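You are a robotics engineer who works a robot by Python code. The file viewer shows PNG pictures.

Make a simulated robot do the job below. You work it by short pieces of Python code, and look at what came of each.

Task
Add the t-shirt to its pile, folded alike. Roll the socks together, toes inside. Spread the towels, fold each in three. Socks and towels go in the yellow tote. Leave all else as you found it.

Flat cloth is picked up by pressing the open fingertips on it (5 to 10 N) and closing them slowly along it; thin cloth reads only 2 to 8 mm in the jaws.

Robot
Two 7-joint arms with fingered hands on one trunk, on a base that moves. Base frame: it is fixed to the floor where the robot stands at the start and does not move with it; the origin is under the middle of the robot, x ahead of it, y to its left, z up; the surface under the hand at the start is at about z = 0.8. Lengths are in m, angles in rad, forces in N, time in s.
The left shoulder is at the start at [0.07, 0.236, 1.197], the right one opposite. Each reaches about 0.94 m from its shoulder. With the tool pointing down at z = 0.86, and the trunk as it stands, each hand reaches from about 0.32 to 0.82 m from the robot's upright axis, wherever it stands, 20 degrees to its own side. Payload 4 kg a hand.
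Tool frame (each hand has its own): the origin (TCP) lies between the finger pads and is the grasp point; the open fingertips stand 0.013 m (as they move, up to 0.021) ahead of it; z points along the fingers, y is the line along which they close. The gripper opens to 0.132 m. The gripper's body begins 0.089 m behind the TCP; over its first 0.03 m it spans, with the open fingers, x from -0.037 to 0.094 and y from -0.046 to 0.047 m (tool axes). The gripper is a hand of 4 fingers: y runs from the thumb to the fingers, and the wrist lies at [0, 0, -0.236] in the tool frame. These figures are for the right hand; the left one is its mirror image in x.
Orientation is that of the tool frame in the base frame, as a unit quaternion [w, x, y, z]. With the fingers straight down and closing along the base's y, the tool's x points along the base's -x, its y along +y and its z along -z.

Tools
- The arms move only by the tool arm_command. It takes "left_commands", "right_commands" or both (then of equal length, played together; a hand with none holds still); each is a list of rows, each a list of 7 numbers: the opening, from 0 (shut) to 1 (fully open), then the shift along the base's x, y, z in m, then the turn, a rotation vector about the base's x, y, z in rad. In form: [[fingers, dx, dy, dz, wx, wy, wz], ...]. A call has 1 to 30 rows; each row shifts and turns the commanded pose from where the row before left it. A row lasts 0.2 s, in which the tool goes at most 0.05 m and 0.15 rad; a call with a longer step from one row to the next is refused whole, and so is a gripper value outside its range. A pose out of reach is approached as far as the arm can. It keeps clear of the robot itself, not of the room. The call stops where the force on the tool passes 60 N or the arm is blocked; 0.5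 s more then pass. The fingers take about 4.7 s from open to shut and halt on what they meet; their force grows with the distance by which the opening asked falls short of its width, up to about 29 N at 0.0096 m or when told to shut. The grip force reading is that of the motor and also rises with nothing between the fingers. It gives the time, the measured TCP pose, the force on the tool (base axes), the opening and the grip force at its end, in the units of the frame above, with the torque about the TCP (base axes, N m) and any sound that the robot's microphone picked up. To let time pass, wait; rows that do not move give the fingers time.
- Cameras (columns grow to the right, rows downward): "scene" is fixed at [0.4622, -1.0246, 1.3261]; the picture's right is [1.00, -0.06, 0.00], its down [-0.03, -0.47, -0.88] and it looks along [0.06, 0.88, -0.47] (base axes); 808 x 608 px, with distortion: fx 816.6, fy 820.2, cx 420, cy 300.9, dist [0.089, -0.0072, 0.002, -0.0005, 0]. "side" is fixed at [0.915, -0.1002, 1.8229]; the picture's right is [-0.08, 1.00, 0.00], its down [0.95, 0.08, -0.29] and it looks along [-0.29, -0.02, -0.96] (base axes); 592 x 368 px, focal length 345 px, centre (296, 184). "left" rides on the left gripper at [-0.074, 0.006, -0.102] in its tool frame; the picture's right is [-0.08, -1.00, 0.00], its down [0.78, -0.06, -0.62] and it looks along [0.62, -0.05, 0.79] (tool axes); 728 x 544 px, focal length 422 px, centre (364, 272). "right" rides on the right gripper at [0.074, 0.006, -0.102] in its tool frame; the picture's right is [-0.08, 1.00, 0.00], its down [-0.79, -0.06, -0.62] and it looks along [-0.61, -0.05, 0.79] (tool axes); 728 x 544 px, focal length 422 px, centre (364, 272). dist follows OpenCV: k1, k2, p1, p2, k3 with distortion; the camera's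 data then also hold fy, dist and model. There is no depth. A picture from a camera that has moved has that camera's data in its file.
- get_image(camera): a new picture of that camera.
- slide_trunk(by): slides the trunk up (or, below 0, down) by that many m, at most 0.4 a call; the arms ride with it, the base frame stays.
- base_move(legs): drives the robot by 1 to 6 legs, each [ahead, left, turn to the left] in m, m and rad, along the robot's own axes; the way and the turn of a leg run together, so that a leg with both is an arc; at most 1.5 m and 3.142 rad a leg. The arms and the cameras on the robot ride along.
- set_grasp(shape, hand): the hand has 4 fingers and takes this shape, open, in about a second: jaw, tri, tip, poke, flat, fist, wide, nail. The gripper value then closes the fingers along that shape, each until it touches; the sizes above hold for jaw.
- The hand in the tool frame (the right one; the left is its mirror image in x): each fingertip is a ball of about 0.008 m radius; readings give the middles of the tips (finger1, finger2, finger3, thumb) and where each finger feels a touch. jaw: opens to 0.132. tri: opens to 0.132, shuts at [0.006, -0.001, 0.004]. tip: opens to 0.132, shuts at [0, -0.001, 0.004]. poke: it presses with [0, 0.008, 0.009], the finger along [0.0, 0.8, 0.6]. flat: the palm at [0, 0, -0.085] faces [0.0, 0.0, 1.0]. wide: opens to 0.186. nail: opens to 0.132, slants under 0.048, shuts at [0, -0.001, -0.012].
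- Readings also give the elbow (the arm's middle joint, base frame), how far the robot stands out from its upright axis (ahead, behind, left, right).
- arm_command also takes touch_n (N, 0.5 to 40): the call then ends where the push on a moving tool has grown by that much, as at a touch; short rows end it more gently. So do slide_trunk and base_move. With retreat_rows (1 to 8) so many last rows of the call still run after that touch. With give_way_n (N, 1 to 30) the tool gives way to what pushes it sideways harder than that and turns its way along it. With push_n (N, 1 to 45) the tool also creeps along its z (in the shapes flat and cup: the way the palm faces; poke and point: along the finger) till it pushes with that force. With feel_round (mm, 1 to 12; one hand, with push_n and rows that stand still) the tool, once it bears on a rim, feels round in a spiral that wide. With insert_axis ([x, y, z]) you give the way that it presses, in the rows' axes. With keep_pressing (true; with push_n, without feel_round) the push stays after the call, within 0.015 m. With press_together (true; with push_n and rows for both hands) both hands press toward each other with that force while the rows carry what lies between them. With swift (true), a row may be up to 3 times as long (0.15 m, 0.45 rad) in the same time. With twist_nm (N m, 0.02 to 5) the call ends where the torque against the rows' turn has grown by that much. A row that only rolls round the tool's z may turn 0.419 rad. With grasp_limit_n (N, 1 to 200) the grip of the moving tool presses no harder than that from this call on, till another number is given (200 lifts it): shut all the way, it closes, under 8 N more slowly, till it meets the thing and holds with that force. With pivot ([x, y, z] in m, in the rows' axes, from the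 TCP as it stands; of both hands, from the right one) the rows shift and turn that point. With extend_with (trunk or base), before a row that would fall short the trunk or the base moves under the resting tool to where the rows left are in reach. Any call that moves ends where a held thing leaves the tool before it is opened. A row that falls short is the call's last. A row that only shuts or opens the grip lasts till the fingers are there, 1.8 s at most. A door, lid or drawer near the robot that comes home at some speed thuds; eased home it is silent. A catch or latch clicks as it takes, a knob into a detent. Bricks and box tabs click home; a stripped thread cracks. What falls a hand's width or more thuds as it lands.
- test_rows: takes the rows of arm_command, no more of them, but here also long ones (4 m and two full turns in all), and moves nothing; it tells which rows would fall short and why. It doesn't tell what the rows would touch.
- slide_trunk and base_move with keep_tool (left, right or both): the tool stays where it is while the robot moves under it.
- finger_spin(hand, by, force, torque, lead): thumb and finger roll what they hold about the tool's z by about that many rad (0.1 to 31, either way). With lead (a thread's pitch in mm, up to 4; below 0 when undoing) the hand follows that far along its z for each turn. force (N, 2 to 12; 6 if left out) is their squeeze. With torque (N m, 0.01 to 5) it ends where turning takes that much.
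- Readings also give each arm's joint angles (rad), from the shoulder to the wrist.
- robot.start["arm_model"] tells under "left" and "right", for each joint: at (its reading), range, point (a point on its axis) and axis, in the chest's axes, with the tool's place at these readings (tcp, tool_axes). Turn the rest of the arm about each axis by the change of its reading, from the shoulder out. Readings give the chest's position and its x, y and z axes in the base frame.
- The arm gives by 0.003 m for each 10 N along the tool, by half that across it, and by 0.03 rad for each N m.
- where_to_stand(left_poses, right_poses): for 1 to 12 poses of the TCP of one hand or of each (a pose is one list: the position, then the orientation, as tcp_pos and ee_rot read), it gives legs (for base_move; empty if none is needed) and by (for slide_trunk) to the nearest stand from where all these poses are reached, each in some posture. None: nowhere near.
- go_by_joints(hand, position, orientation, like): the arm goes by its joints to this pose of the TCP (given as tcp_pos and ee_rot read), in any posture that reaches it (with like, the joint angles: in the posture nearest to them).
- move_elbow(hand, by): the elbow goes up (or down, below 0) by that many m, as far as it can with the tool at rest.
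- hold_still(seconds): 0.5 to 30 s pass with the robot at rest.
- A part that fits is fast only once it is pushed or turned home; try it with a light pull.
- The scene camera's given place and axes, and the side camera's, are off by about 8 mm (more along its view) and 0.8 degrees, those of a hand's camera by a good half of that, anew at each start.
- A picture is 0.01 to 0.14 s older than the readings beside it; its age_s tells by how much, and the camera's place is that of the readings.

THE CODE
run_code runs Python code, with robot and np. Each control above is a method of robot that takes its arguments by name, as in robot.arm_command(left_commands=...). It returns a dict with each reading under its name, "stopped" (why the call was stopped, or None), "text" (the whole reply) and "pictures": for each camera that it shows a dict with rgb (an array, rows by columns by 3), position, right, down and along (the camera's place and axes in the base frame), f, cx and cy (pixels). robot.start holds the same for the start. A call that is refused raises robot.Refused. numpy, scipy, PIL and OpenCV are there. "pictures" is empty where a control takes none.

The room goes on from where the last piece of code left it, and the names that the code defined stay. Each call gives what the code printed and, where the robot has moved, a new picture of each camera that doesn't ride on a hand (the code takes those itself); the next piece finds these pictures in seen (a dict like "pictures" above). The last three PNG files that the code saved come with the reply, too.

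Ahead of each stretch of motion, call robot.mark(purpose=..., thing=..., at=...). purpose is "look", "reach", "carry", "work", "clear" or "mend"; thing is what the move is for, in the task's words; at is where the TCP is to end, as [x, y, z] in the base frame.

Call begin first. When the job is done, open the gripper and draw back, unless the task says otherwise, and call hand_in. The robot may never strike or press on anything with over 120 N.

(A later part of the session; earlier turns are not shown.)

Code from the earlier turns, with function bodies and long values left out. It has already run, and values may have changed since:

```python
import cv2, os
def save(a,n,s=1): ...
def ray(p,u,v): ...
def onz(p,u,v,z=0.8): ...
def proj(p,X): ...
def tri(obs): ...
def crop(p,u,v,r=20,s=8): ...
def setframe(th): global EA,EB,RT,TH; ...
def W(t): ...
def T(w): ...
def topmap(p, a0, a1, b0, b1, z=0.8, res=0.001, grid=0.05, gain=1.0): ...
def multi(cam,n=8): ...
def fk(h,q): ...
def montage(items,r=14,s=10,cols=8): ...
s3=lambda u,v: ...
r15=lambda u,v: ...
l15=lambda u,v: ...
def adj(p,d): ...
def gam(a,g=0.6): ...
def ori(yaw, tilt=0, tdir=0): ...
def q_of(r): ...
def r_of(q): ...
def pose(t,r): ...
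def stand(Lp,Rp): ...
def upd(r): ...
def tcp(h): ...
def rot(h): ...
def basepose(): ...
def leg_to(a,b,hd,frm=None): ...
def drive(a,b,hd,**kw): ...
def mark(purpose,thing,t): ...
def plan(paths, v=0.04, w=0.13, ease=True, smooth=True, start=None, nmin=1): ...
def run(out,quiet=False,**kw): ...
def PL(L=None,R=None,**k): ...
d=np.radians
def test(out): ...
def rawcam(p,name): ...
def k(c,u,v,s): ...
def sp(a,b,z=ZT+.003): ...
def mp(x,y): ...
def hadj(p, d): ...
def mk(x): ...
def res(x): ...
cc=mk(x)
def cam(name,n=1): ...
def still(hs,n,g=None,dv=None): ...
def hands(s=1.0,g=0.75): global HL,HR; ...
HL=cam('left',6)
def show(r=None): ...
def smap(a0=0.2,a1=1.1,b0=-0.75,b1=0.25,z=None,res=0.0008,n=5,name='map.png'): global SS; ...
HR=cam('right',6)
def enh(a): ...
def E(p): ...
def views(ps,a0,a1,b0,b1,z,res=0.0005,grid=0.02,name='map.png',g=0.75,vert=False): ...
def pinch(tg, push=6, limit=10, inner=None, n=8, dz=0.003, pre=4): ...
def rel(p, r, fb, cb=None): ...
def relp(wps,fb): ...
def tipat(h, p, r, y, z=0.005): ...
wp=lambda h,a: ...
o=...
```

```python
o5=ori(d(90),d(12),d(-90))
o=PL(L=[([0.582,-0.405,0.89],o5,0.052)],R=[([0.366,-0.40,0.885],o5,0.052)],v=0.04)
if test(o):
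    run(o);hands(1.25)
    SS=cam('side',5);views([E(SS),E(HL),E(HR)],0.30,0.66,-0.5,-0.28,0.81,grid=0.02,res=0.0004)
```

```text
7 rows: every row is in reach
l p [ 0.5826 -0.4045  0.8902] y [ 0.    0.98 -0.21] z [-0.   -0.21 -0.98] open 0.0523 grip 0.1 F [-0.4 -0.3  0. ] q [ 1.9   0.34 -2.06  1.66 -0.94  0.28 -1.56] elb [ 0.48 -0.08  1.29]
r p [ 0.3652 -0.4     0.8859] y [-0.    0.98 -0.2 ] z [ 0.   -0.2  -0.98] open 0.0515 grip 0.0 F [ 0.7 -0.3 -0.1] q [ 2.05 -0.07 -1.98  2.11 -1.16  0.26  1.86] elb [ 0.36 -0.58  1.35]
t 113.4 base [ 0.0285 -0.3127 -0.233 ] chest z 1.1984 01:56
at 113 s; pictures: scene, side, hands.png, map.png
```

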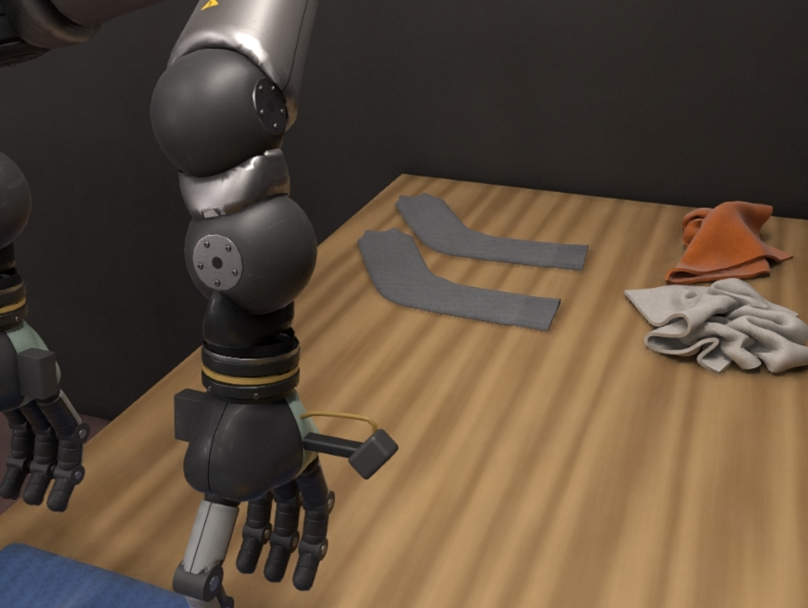

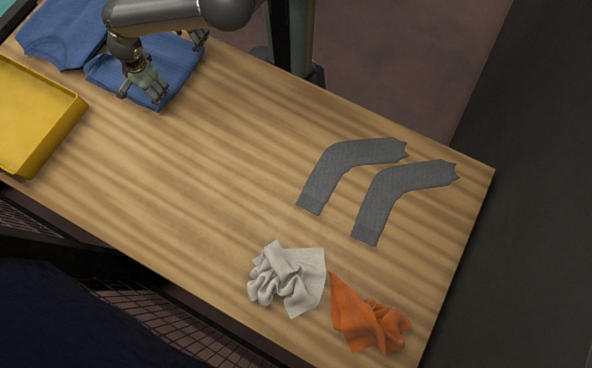

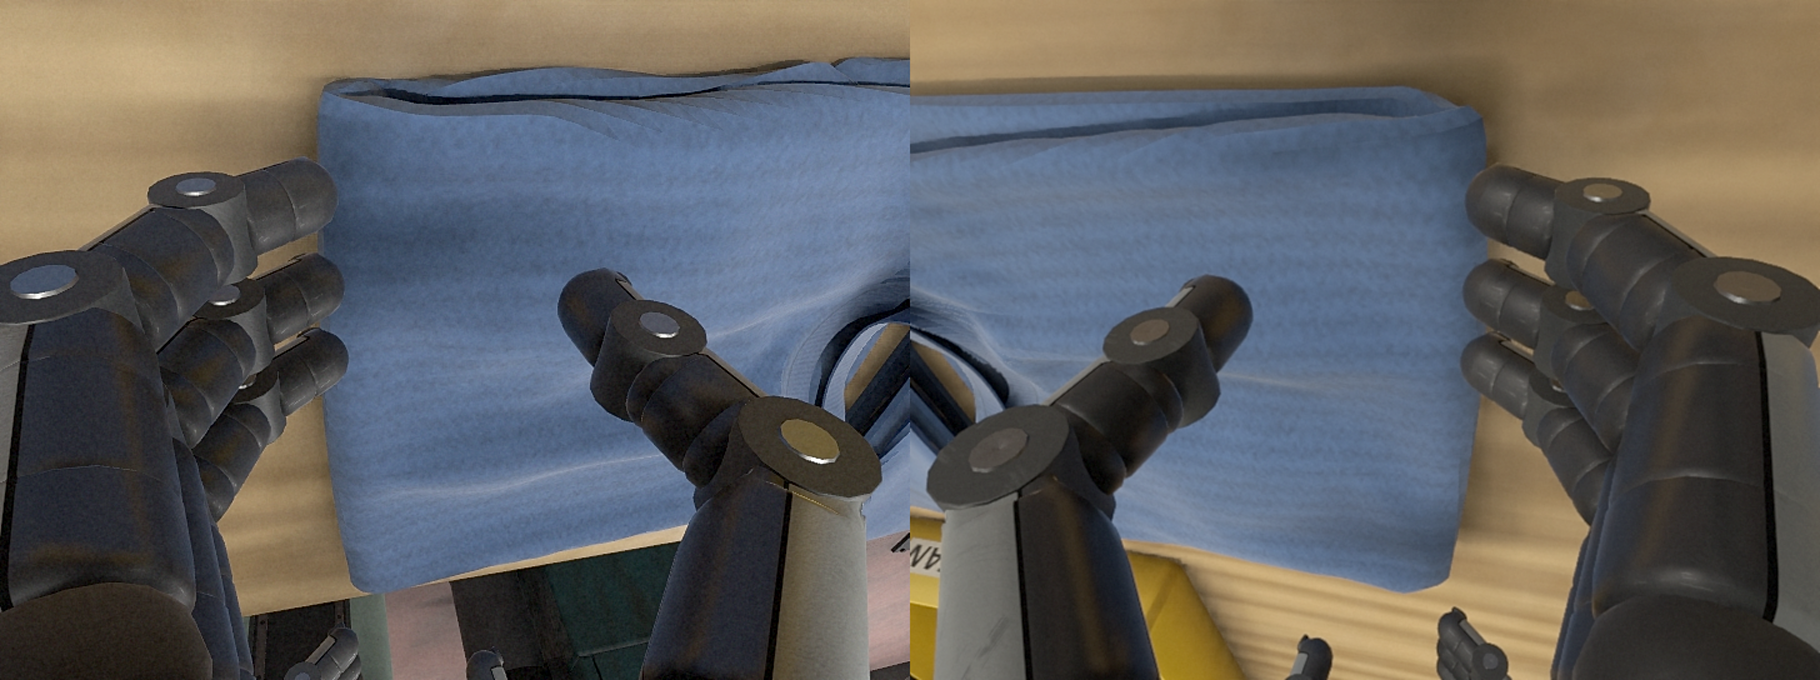

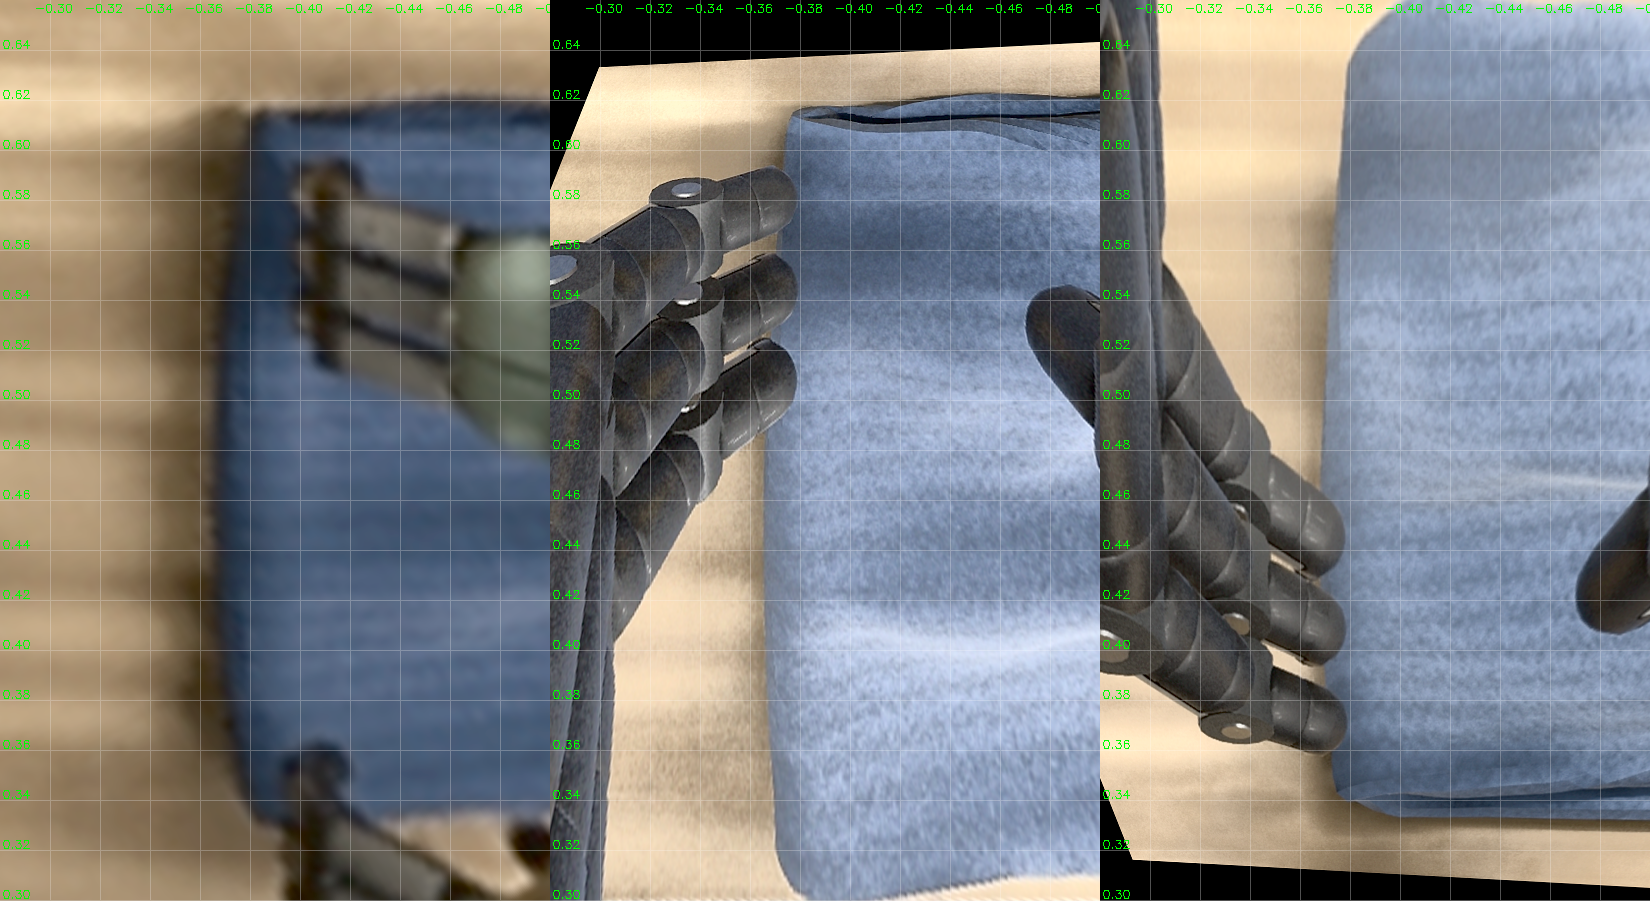

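```python
o5=ori(d(90),d(7),d(-90))
r=pinch({'left':(0.582,-0.396,0.8215,o5),'right':(0.368,-0.393,0.815,o5)},inner={'left':-0.8,'right':-0.8},limit=13,n=9,push=5)
hands(1.25)
```

```text
> left_touch: [-, [0.0033, 0.0335, 0.0149], [0.0236, 0.0353, 0.0153], -]
  > right_touch: [[0.0245, 0.0333, 0.0134], [0.0042, 0.0347, 0.0135], [-0.0211, 0.0335, 0.0138], -]
l p [ 0.5823 -0.3969  0.8209] y [ 0.    0.99 -0.12] z [-0.   -0.12 -0.99] open 0.0515 grip 0.0 F [-0.5 -0.   3.2] q [ 1.79  0.25 -2.13  1.56 -0.95  0.23 -1.58] elb [ 0.49 -0.12  1.26]
r p [ 0.3677 -0.3934  0.8148] y [ 0.01  0.99 -0.12] z [ 0.   -0.12 -0.99] open 0.0520 grip 0.0 F [ 0.5 -0.3  4.2] q [ 1.9  -0.07 -2.11  2.06 -1.05  0.07  1.82] elb [ 0.38 -0.58  1.29]
t 116.1 base [ 0.0285 -0.3127 -0.233 ] chest z 1.1984 01:57
l p [ 0.5819 -0.414   0.8194] y [ 0.    0.99 -0.12] z [-0.   -0.12 -0.99] open 0.0177 grip 13.5 F [-1.1  1.2  5.7] q [ 1.78  0.2  -2.12  1.51 -0.95  0.24 -1.58] elb [ 0.49 -0.13  1.26]
r p [ 0.3682 -0.4107  0.813 ] y [ 0.01  0.99 -0.13] z [ 0.   -0.13 -0.99] open 0.0169 grip 12.6 F [1.  0.3 5.3] q [ 1.9  -0.02 -2.13  2.08 -1.05  0.05  1.8 ] elb [ 0.37 -0.6   1.29]
t 118.5 base [ 0.0284 -0.3126 -0.233 ] chest z 1.1985 01:57
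[[-0.0226, 0.0142, 0.0046], [0.0007, 0.0161, 0.0047], [0.0241, 0.0153, 0.0036], [0.0001, -0.0111, -0.0002]]
[[0.0227, 0.0129, 0.0028], [-0.0001, 0.014, 0.0037], [-0.0232, 0.0129, 0.0041], [-0.0001, -0.0107, 0.0004]]
at 119 s; pictures: scene, side, hands.png
```

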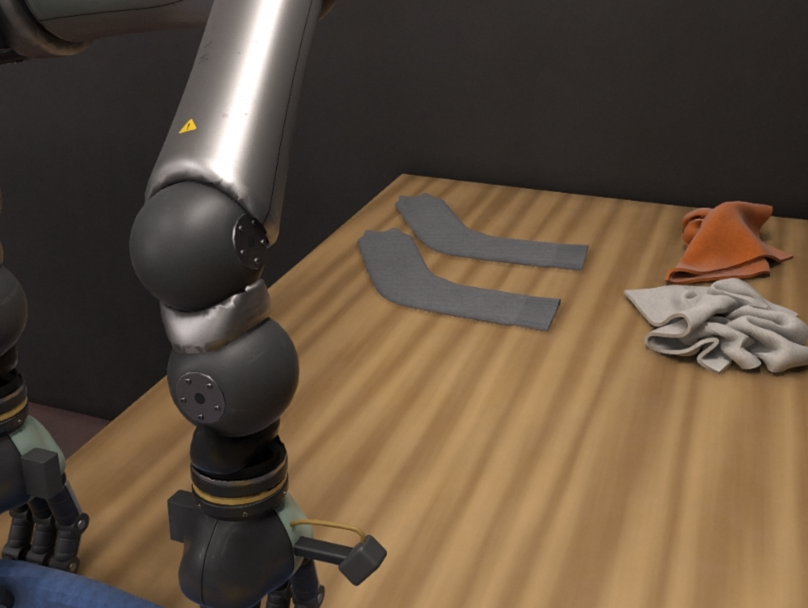

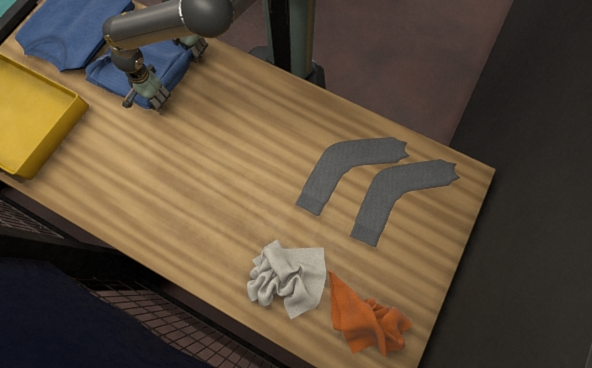

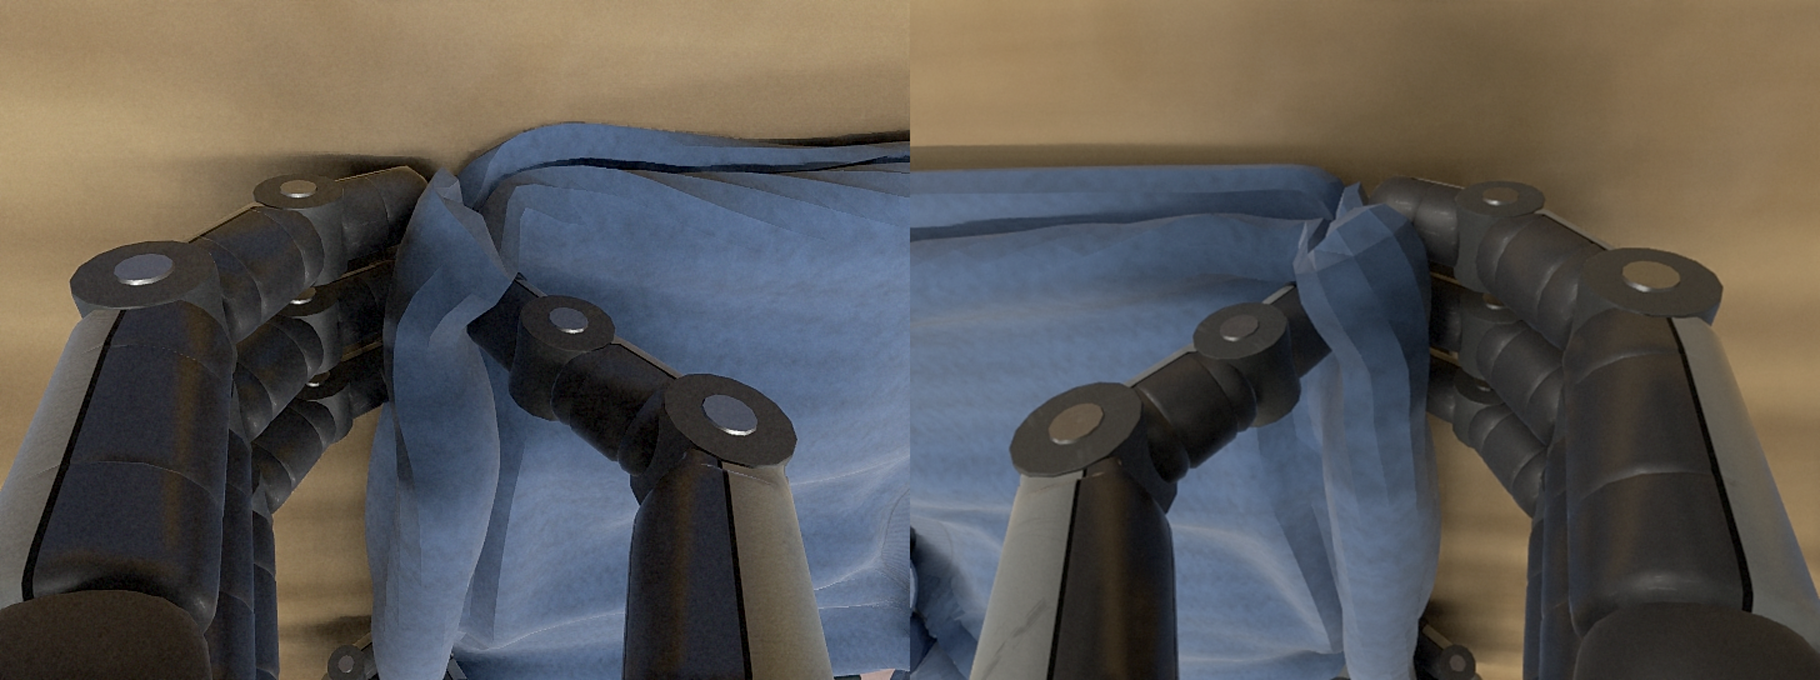

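```python
mark('carry','t-shirt',[0.33,-0.738,0.865])
def pair(mid,ang,half,tilt):
    # two hands on a line; ang = yaw of tool y; z leans by tilt opposite to y
    u=np.array([np.sin(ang),-np.cos(ang),0]);r=ori(ang,tilt,ang+np.pi)
    return (np.array(mid)+u*half+[0,0,0.003],r),(np.array(mid)-u*half-[0,0,0.003],r)
ws=[pair([0.475,-0.415,0.85],d(90),0.107,d(7)),pair([0.475,-0.445,1.0],d(90),0.107,d(10)),pair([0.48,-0.46,1.165],d(90),0.107,d(12))]
o=PL(L=[w[0] for w in ws],R=[w[1] for w in ws],v=0.025)
if test(o):
    run(o);hands(1.25)
```

```text
16 rows: every row is in reach
l p [ 0.5871 -0.4618  1.1661] y [ 0.    0.98 -0.21] z [ 0.   -0.21 -0.98] open 0.0120 grip 12.8 F [-1.3 -0.3 -0.8] q [ 2.35  0.09 -2.02  1.25 -1.22  0.88 -1.68] elb [ 0.4  -0.16  1.43]
r p [ 0.3731 -0.4614  1.1606] y [ 0.    0.98 -0.2 ] z [-0.   -0.2  -0.98] open 0.0099 grip 13.2 F [ 1.6 -0.4 -0.8] q [ 2.72  0.21 -1.92  2.02 -1.27  0.96  1.42] elb [ 0.18 -0.64  1.51]
t 122.5 base [ 0.0284 -0.3127 -0.233 ] chest z 1.1976 01:59
at 123 s; pictures: scene, side, hands.png
```

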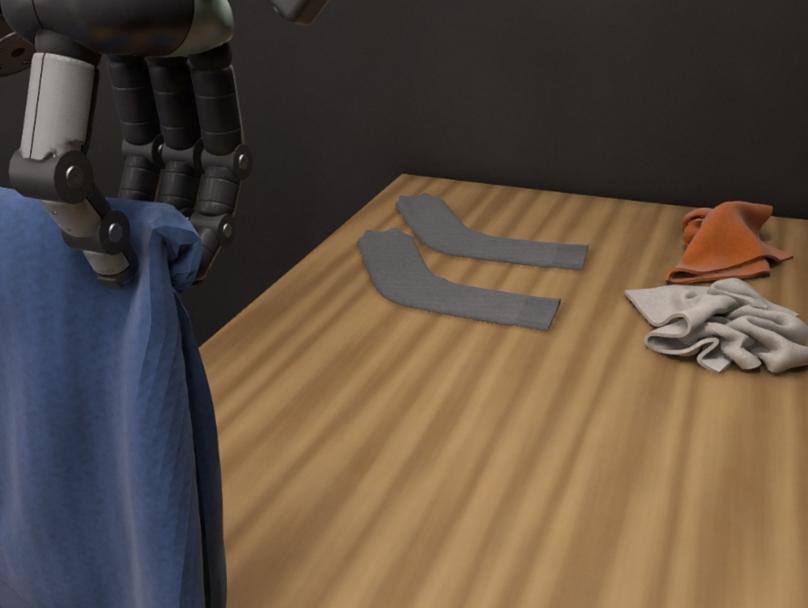

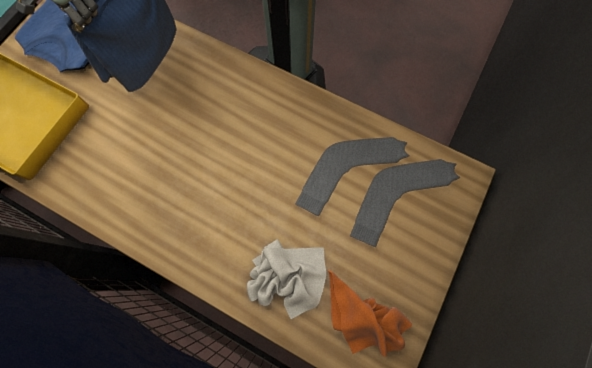

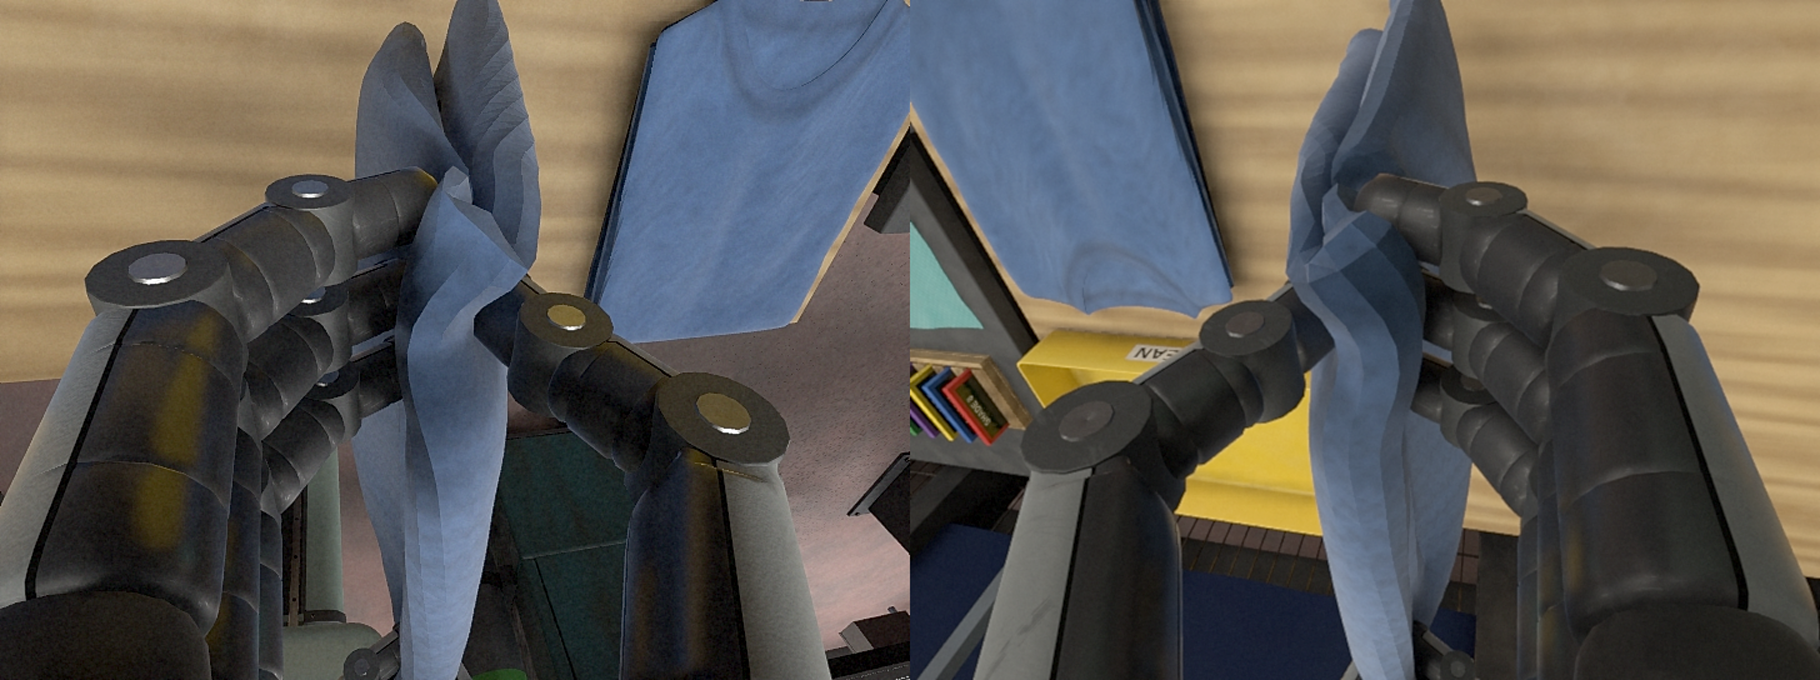

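```python
views([HL,HR,cc['S']],0.22,0.72,-1.05,-0.62,0.828,res=0.0008,grid=0.05,name='pile.png')
FB3=(-0.055,-0.84,0.0)
hd=basepose()[2]
endm=rel([0.55,-0.842,1.165],None,FB3)[0]
ws=[pair([0.5,-0.455,1.167],d(115),0.106,d(13)),pair([0.53,-0.45,1.167],d(142),0.106,d(15)),pair(endm,np.pi+hd,0.106,d(18))]
print(endm)
o=PL(L=[w[0] for w in ws],R=[w[1] for w in ws],v=0.025,w=0.11)
if test(o):
    run(o)
    lay=[pair([0.635,-0.842,1.15],np.pi,0.106,d(22)),pair([0.6,-0.842,1.105],np.pi,0.106,d(22)),pair([0.33,-0.842,0.865],np.pi,0.106,d(10))]
    if test(PL(L=relp([w[0] for w in lay],FB3),R=relp([w[1] for w in lay],FB3))):
        drive(*FB3);hands(1.25)
```

```text
[ 0.6166 -0.4543  1.165 ]
15 rows: every row is in reach
l p [ 0.6406 -0.3504  1.1688] y [-0.92  0.22 -0.31] z [ 0.3  -0.07 -0.95] open 0.0117 grip 13.0 F [-0.3 -1.  -0.4] q [ 2.46  0.29 -2.1   1.55 -1.24  0.55 -0.37] elb [ 0.39 -0.08  1.45]
r p [ 0.5918 -0.5575  1.1619] y [-0.93  0.22 -0.31] z [ 0.3  -0.08 -0.95] open 0.0094 grip 13.2 F [ 0.1  0.  -0.4] q [ 2.52  0.28 -2.2   1.6  -1.13  0.59 -0.32] elb [ 0.23 -0.68  1.46]
t 127.8 base [ 0.0284 -0.3127 -0.233 ] chest z 1.1983 02:01
14 rows: every row is in reach
l p [ 0.5539 -0.7297  1.1678] y [-0.95 -0.   -0.31] z [ 0.31  0.   -0.95] open 0.0117 grip 13.3 F [ 0.1 -0.9 -0.2] q [ 2.46  0.29 -2.1   1.55 -1.24  0.55 -0.37] elb [ 0.24 -0.53  1.45]
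r p [ 0.5548 -0.9427  1.1617] y [-0.95 -0.01 -0.31] z [ 0.31 -0.   -0.95] open 0.0094 grip 12.8 F [ 0.3  0.1 -0.5] q [ 2.52  0.28 -2.2   1.6  -1.13  0.59 -0.31] elb [ 0.23 -1.14  1.46]
t 131.5 base [-0.0485 -0.841   0.012 ] chest z 1.1982 02:01
at 132 s; pictures: scene, side, pile.png, hands.png
```

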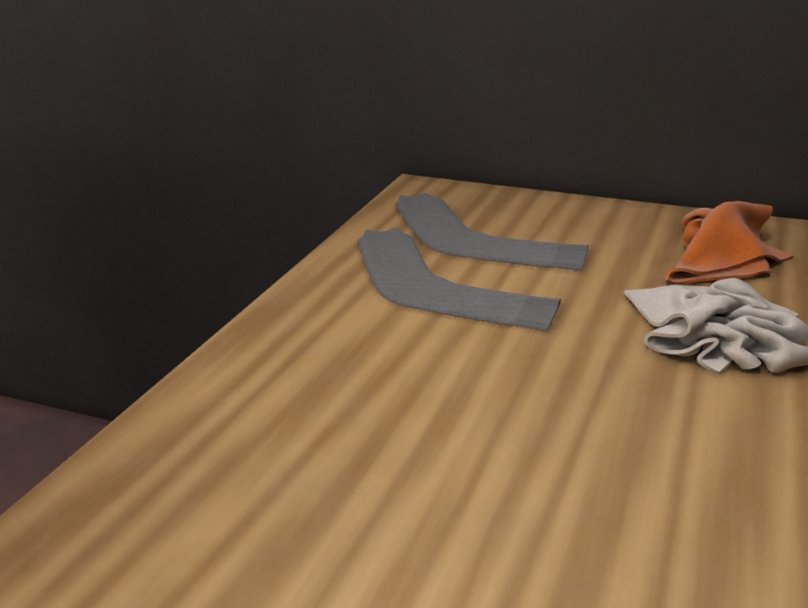

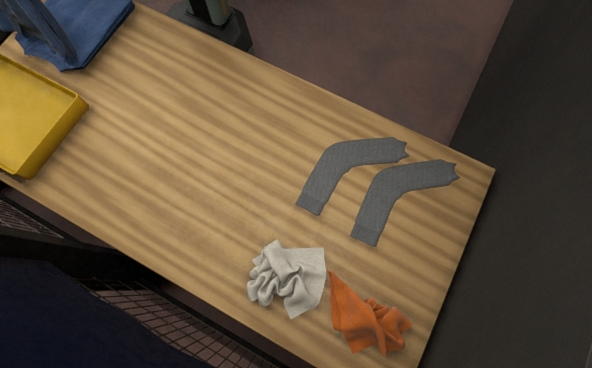

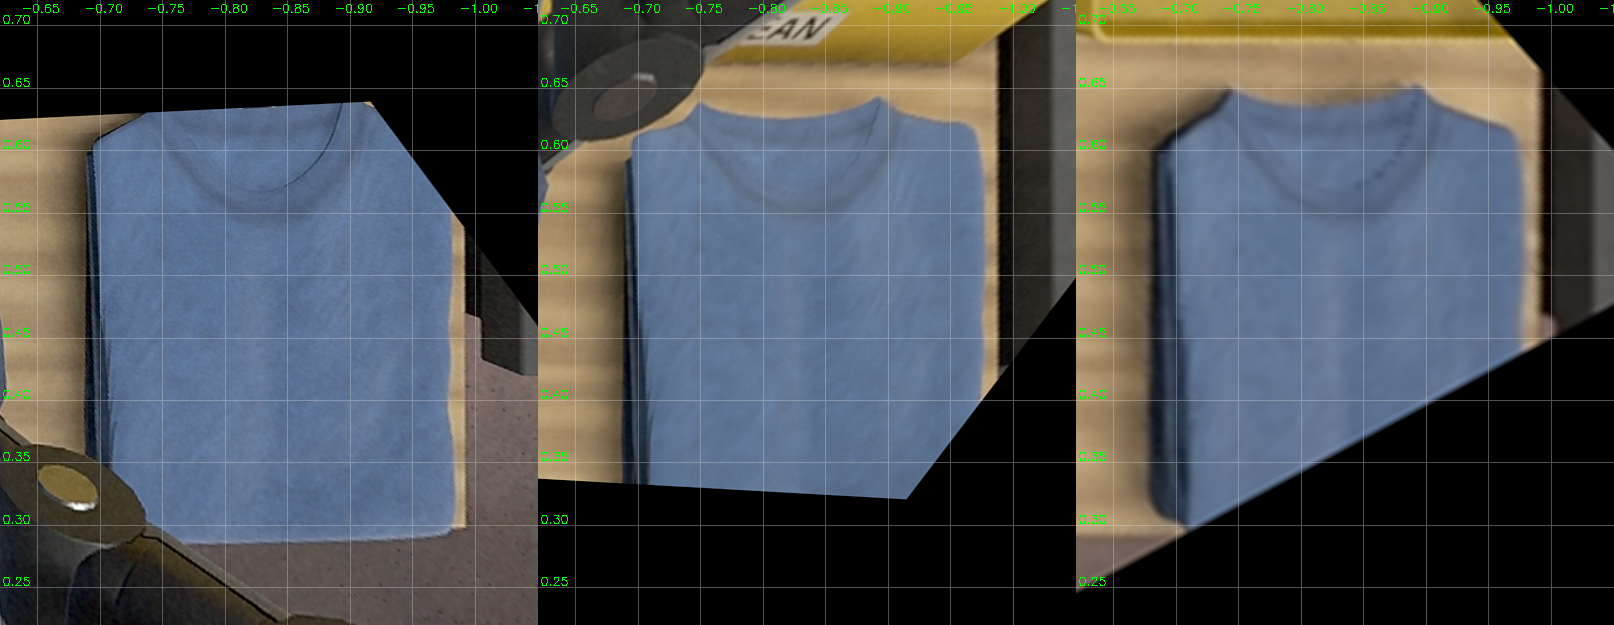

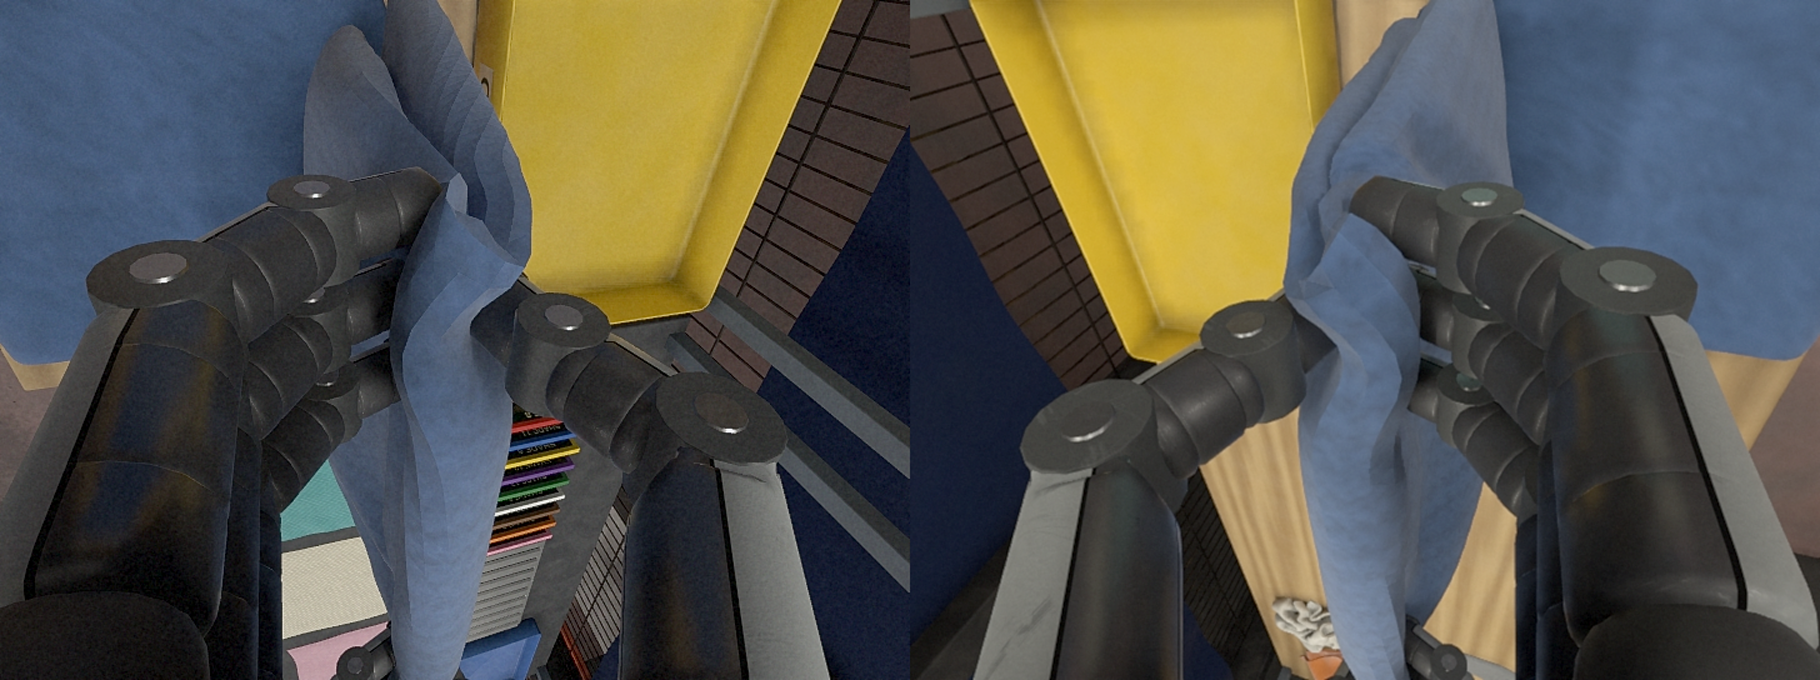

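```python
SS=cam('side',8)
im=cv2.resize(gam(enh(SS['rgb'][0:100,0:150].copy()),0.8),None,fx=10,fy=10,interpolation=cv2.INTER_CUBIC)
for b in (-0.70,-0.835,-0.97):
    for z in np.arange(0.83,0.96,0.02):
        u,v=proj(SS,W([0.556,b,z]));cv2.circle(im,(int(u*10+5),int(v*10+5)),3,(255,0,0),-1);cv2.putText(im,'%.2f'%z,(int(u*10+10),int(v*10+5)),0,0.5,(0,255,0),1)
save(im,'s.png')
```

```text
at 133 s; pictures: s.png
```

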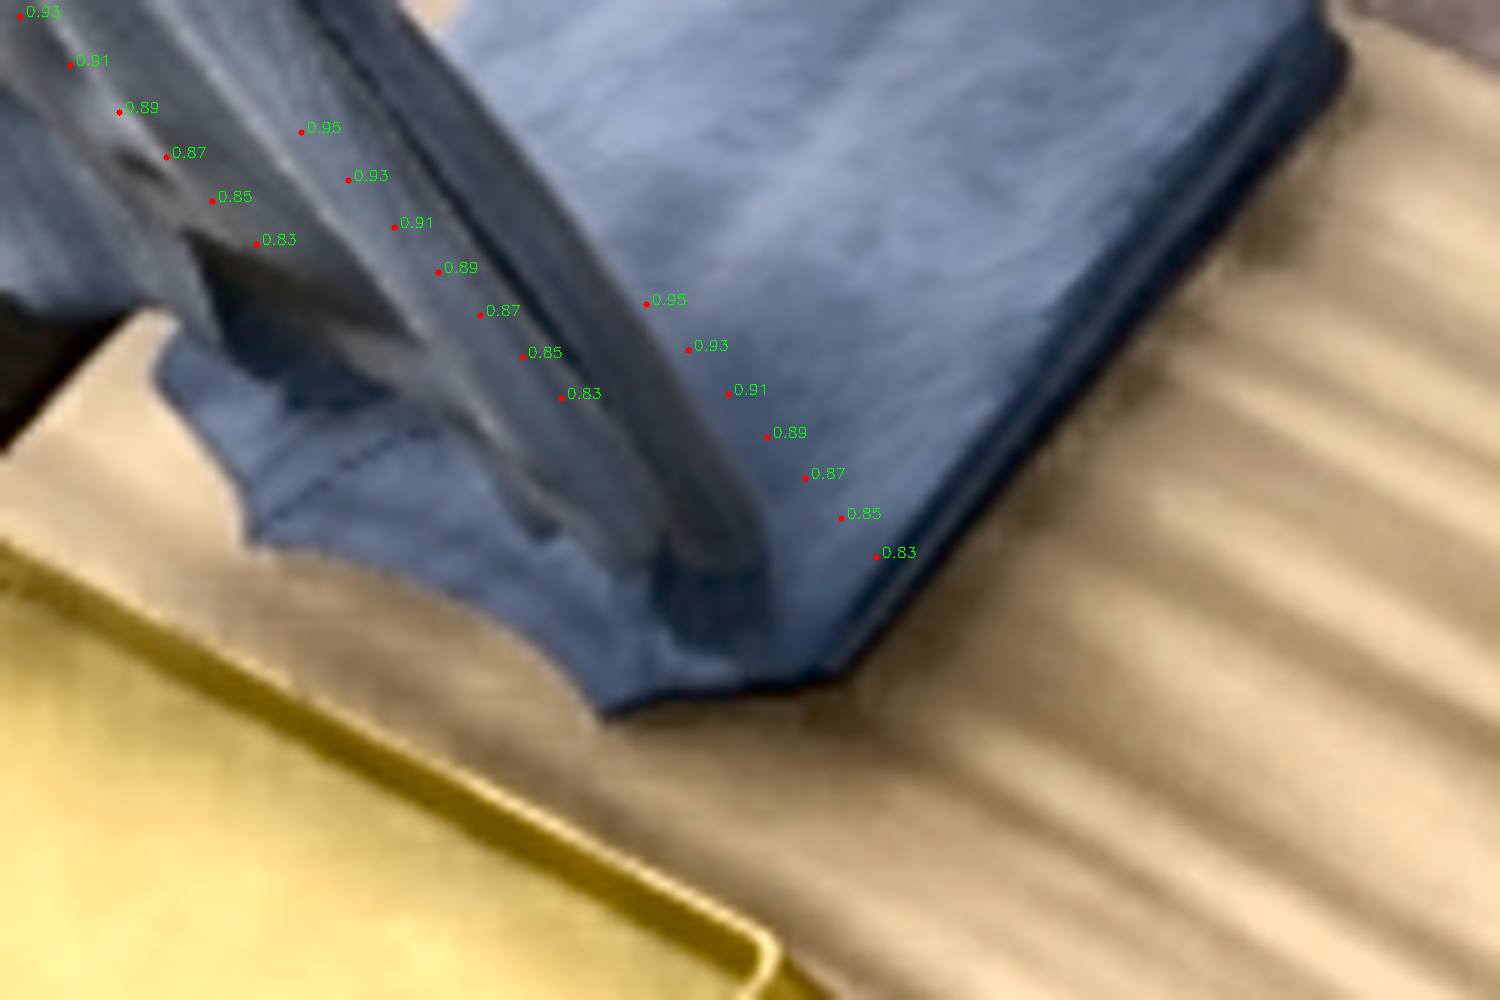

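```python
bc=-0.835
for tl in (45,38,30,22):
    lay=[pair([0.605,bc,1.14],np.pi,0.106,d(20)),pair([0.60,bc,1.118],np.pi,0.106,d(20)),pair([0.565,bc,1.088],np.pi,0.106,d(21)),pair([0.445,bc,0.972],np.pi,0.106,d((21+tl)/2)),pair([0.325,bc,0.868],np.pi,0.106,d(tl))]
    print(tl);o=PL(L=[w[0] for w in lay],R=[w[1] for w in lay],v=0.022)
    if test(o): break
```

```text
45
22 rows: left hand would fall short: row 18, 19, 20, 21, 22 (row 18: joint 4, 5 at its end (1 is at the shoulder); short by 0.01 m and 0.017 rad; the last pose is in reach with the trunk moved by 0.05 m; with extend_with the robot looks for a place from which the rows are in reach) | right hand would fall short: row 18, 19, 20, 21, 22 (row 18: joint 4, 5 at its end (1 is at the shoulder); short by 0.009 m and 0.017 rad; the last pose is in reach with the trunk moved by 0.05 m; with extend_with the robot looks for a place from which the rows are in reach)
38
22 rows: left hand would fall short: row 19, 20, 21, 22 (row 19: joint 4, 5 at its end (1 is at the shoulder); short by 0.011 m and 0.017 rad; the last pose is in reach with the trunk moved by 0.05 m; with extend_with the robot looks for a place from which the rows are in reach) | right hand would fall short: row 19, 20, 21, 22 (row 19: joint 4, 5 at its end (1 is at the shoulder); short by 0.011 m and 0.017 rad; the last pose is in reach with the trunk moved by 0.05 m; with extend_with the robot looks for a place from which the rows are in reach)
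30
22 rows: left hand would fall short: row 21, 22 (row 21: joint 4, 5 at its end (1 is at the shoulder); short by 0.022 m and 0.017 rad; the last pose is in reach with the trunk moved by 0.05 m; with extend_with the robot looks for a place from which the rows are in reach) | right hand would fall short: row 21, 22 (row 21: joint 4, 5 at its end (1 is at the shoulder); short by 0.022 m and 0.017 rad; the last pose is in reach with the trunk moved by 0.05 m; with extend_with the robot looks for a place from which the rows are in reach)
22
22 rows: every row is in reach
at 133 s; pictures: scene, side
```

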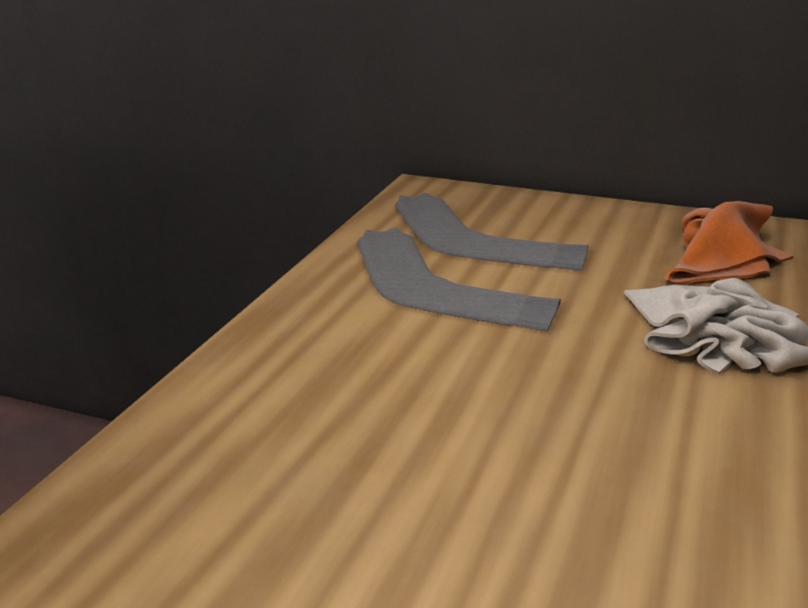

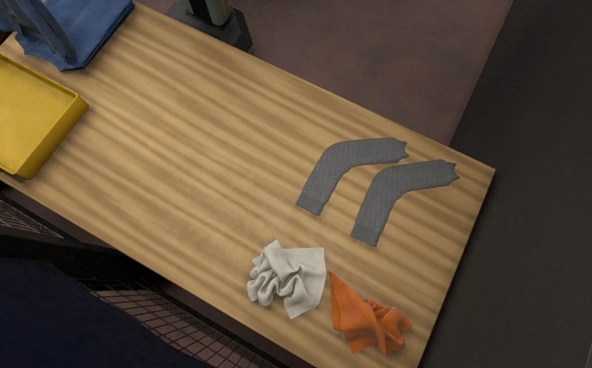

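```python
r=upd(robot.slide_trunk(by=0.12,keep_tool='both'));show(r)
for tl in (38,30,22):
    lay=[pair([0.605,bc,1.14],np.pi,0.106,d(20)),pair([0.60,bc,1.118],np.pi,0.106,d(20)),pair([0.565,bc,1.088],np.pi,0.106,d(21)),pair([0.445,bc,0.972],np.pi,0.106,d((21+tl)/2)),pair([0.325,bc,0.868],np.pi,0.106,d(tl)),pair([0.28,bc,0.868],np.pi,0.106,d(tl-10))]
    print(tl);o=PL(L=[w[0] for w in lay],R=[w[1] for w in lay],v=0.022)
    if test(o): break
run(PL(L=[w[0] for w in lay[:4]],R=[w[1] for w in lay[:4]],v=0.02))
hands(1.25)
SS=cam('side',6);views([E(SS)],0.25,0.72,-1.05,-0.62,0.835,res=0.0005,grid=0.05)
```

```text
l p [ 0.5536 -0.7311  1.1671] y [-0.95 -0.01 -0.31] z [ 0.31  0.   -0.95] open 0.0117 grip 13.0 F [-0.1 -0.7 -0.2] q [ 2.29  0.34 -2.12  1.73 -1.11  0.3  -0.22] elb [ 0.28 -0.51  1.52]
r p [ 0.5545 -0.944   1.1606] y [-0.95 -0.01 -0.31] z [ 0.31 -0.   -0.95] open 0.0094 grip 13.3 F [ 0.4 -0.1 -0.2] q [ 2.34  0.32 -2.23  1.76 -1.01  0.33 -0.18] elb [ 0.28 -1.16  1.54]
t 135.3 base [-0.0485 -0.8412  0.012 ] chest z 1.3167 02:03
38
24 rows: left hand would fall short: row 21 (row 21: the arm would meet the other arm; short by 0.016 m and 0.017 rad; another posture of the arm reaches the last pose; with extend_with the robot looks for a place from which the rows are in reach)
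30
24 rows: every row is in reach
l p [ 0.4453 -0.7285  0.9758] y [-0.9   0.   -0.43] z [ 0.43  0.   -0.9 ] open 0.0107 grip 12.6 F [-0.1 -1.1  0.4] q [ 1.96  0.36 -2.21  2.18 -1.03 -0.41  0.14] elb [ 0.33 -0.5   1.43]
r p [ 0.4455 -0.941   0.9699] y [-0.9   0.   -0.43] z [ 0.43  0.   -0.9 ] open 0.0094 grip 13.2 F [0.1 0.3 0.1] q [ 1.97  0.34 -2.24  2.18 -1.   -0.42  0.18] elb [ 0.34 -1.16  1.43]
t 139.4 base [-0.0485 -0.8412  0.012 ] chest z 1.3178 02:04
at 140 s; pictures: scene, side, hands.png, map.png
```

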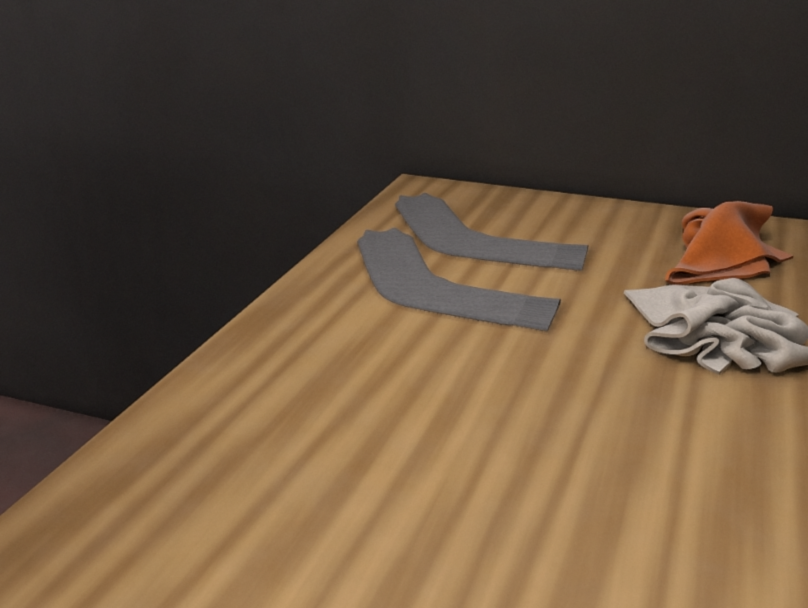

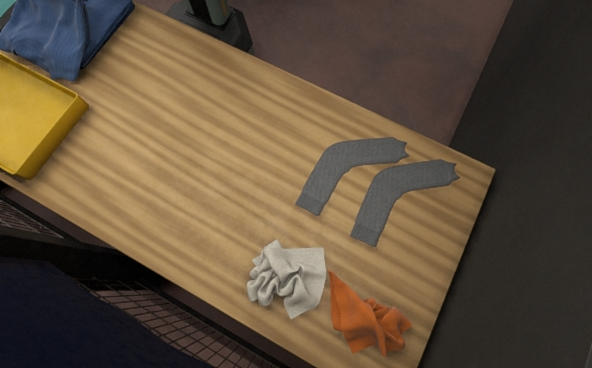

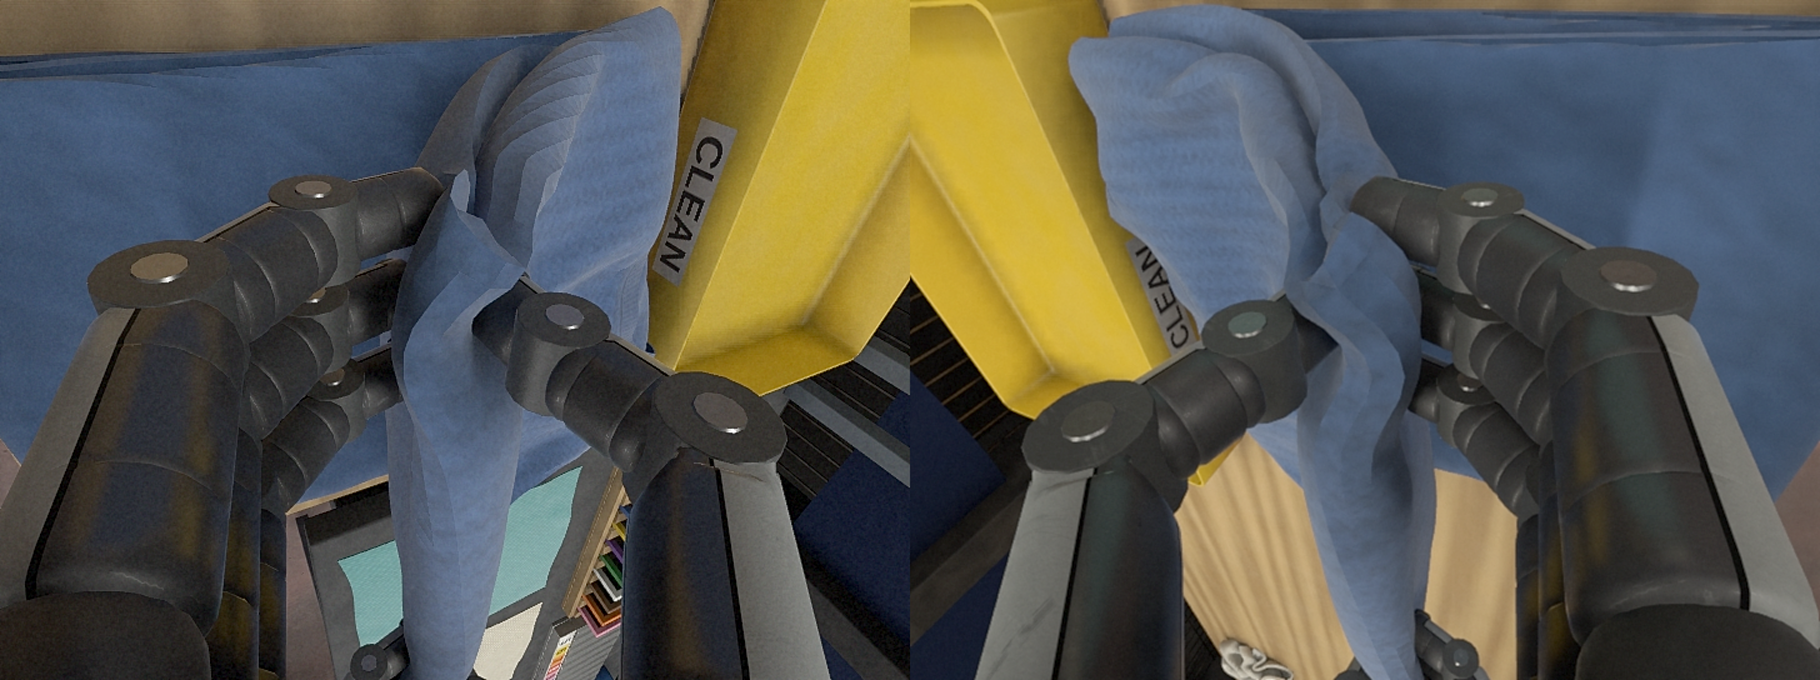

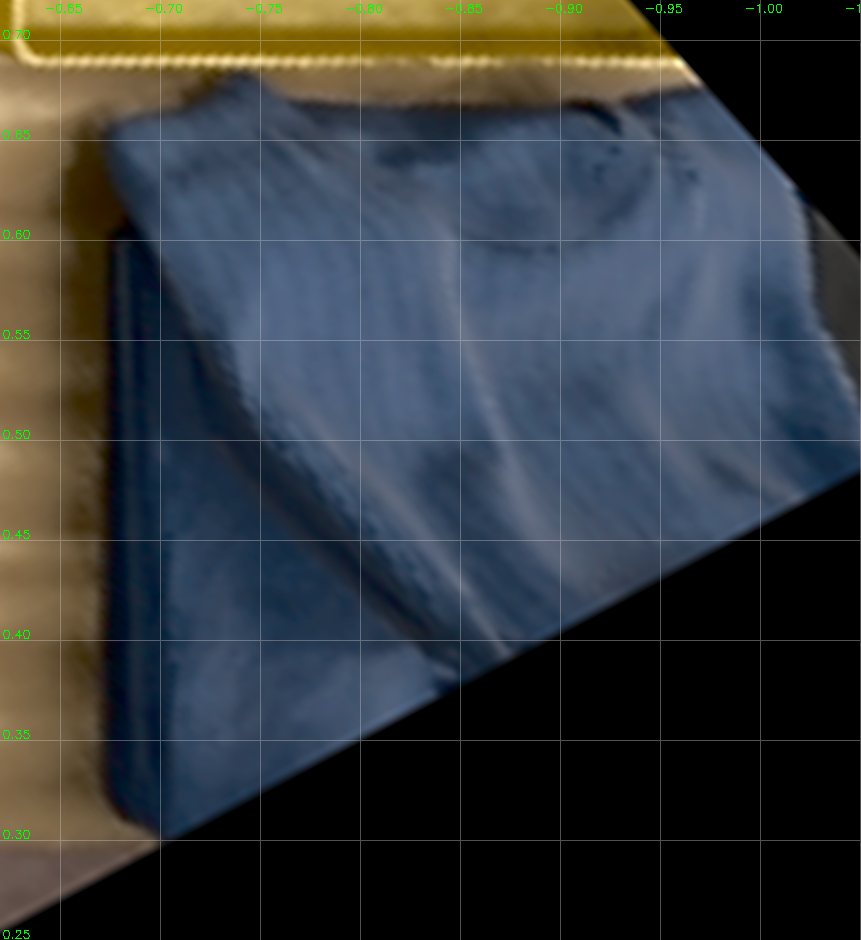

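```python
lay2=[pair([0.385,bc,0.915],np.pi,0.106,d(28)),pair([0.325,bc,0.872],np.pi,0.106,d(30))]
run(PL(L=[w[0] for w in lay2],R=[w[1] for w in lay2],v=0.018))
hands(1.25)
SS=cam('side',6);views([E(SS)],0.25,0.72,-1.05,-0.62,0.84,res=0.0005,grid=0.05)
```

```text
l p [ 0.3256 -0.7302  0.8753] y [-0.87 -0.   -0.5 ] z [ 0.5  -0.01 -0.87] open 0.0104 grip 12.7 F [ 0.2 -1.4  0.5] q [ 1.64  0.07 -2.37  2.32 -1.26 -0.9   0.71] elb [ 0.36 -0.6   1.32]
r p [ 0.3244 -0.9409  0.8692] y [-0.87  0.   -0.5 ] z [ 0.5   0.   -0.87] open 0.0094 grip 12.8 F [ 0.7 -0.1  0.5] q [ 1.63  0.02 -2.4   2.31 -1.27 -0.89  0.79] elb [ 0.37 -1.06  1.32]
t 142.7 base [-0.0485 -0.8412  0.012 ] chest z 1.3182 02:06
at 143 s; pictures: scene, side, hands.png, map.png
```

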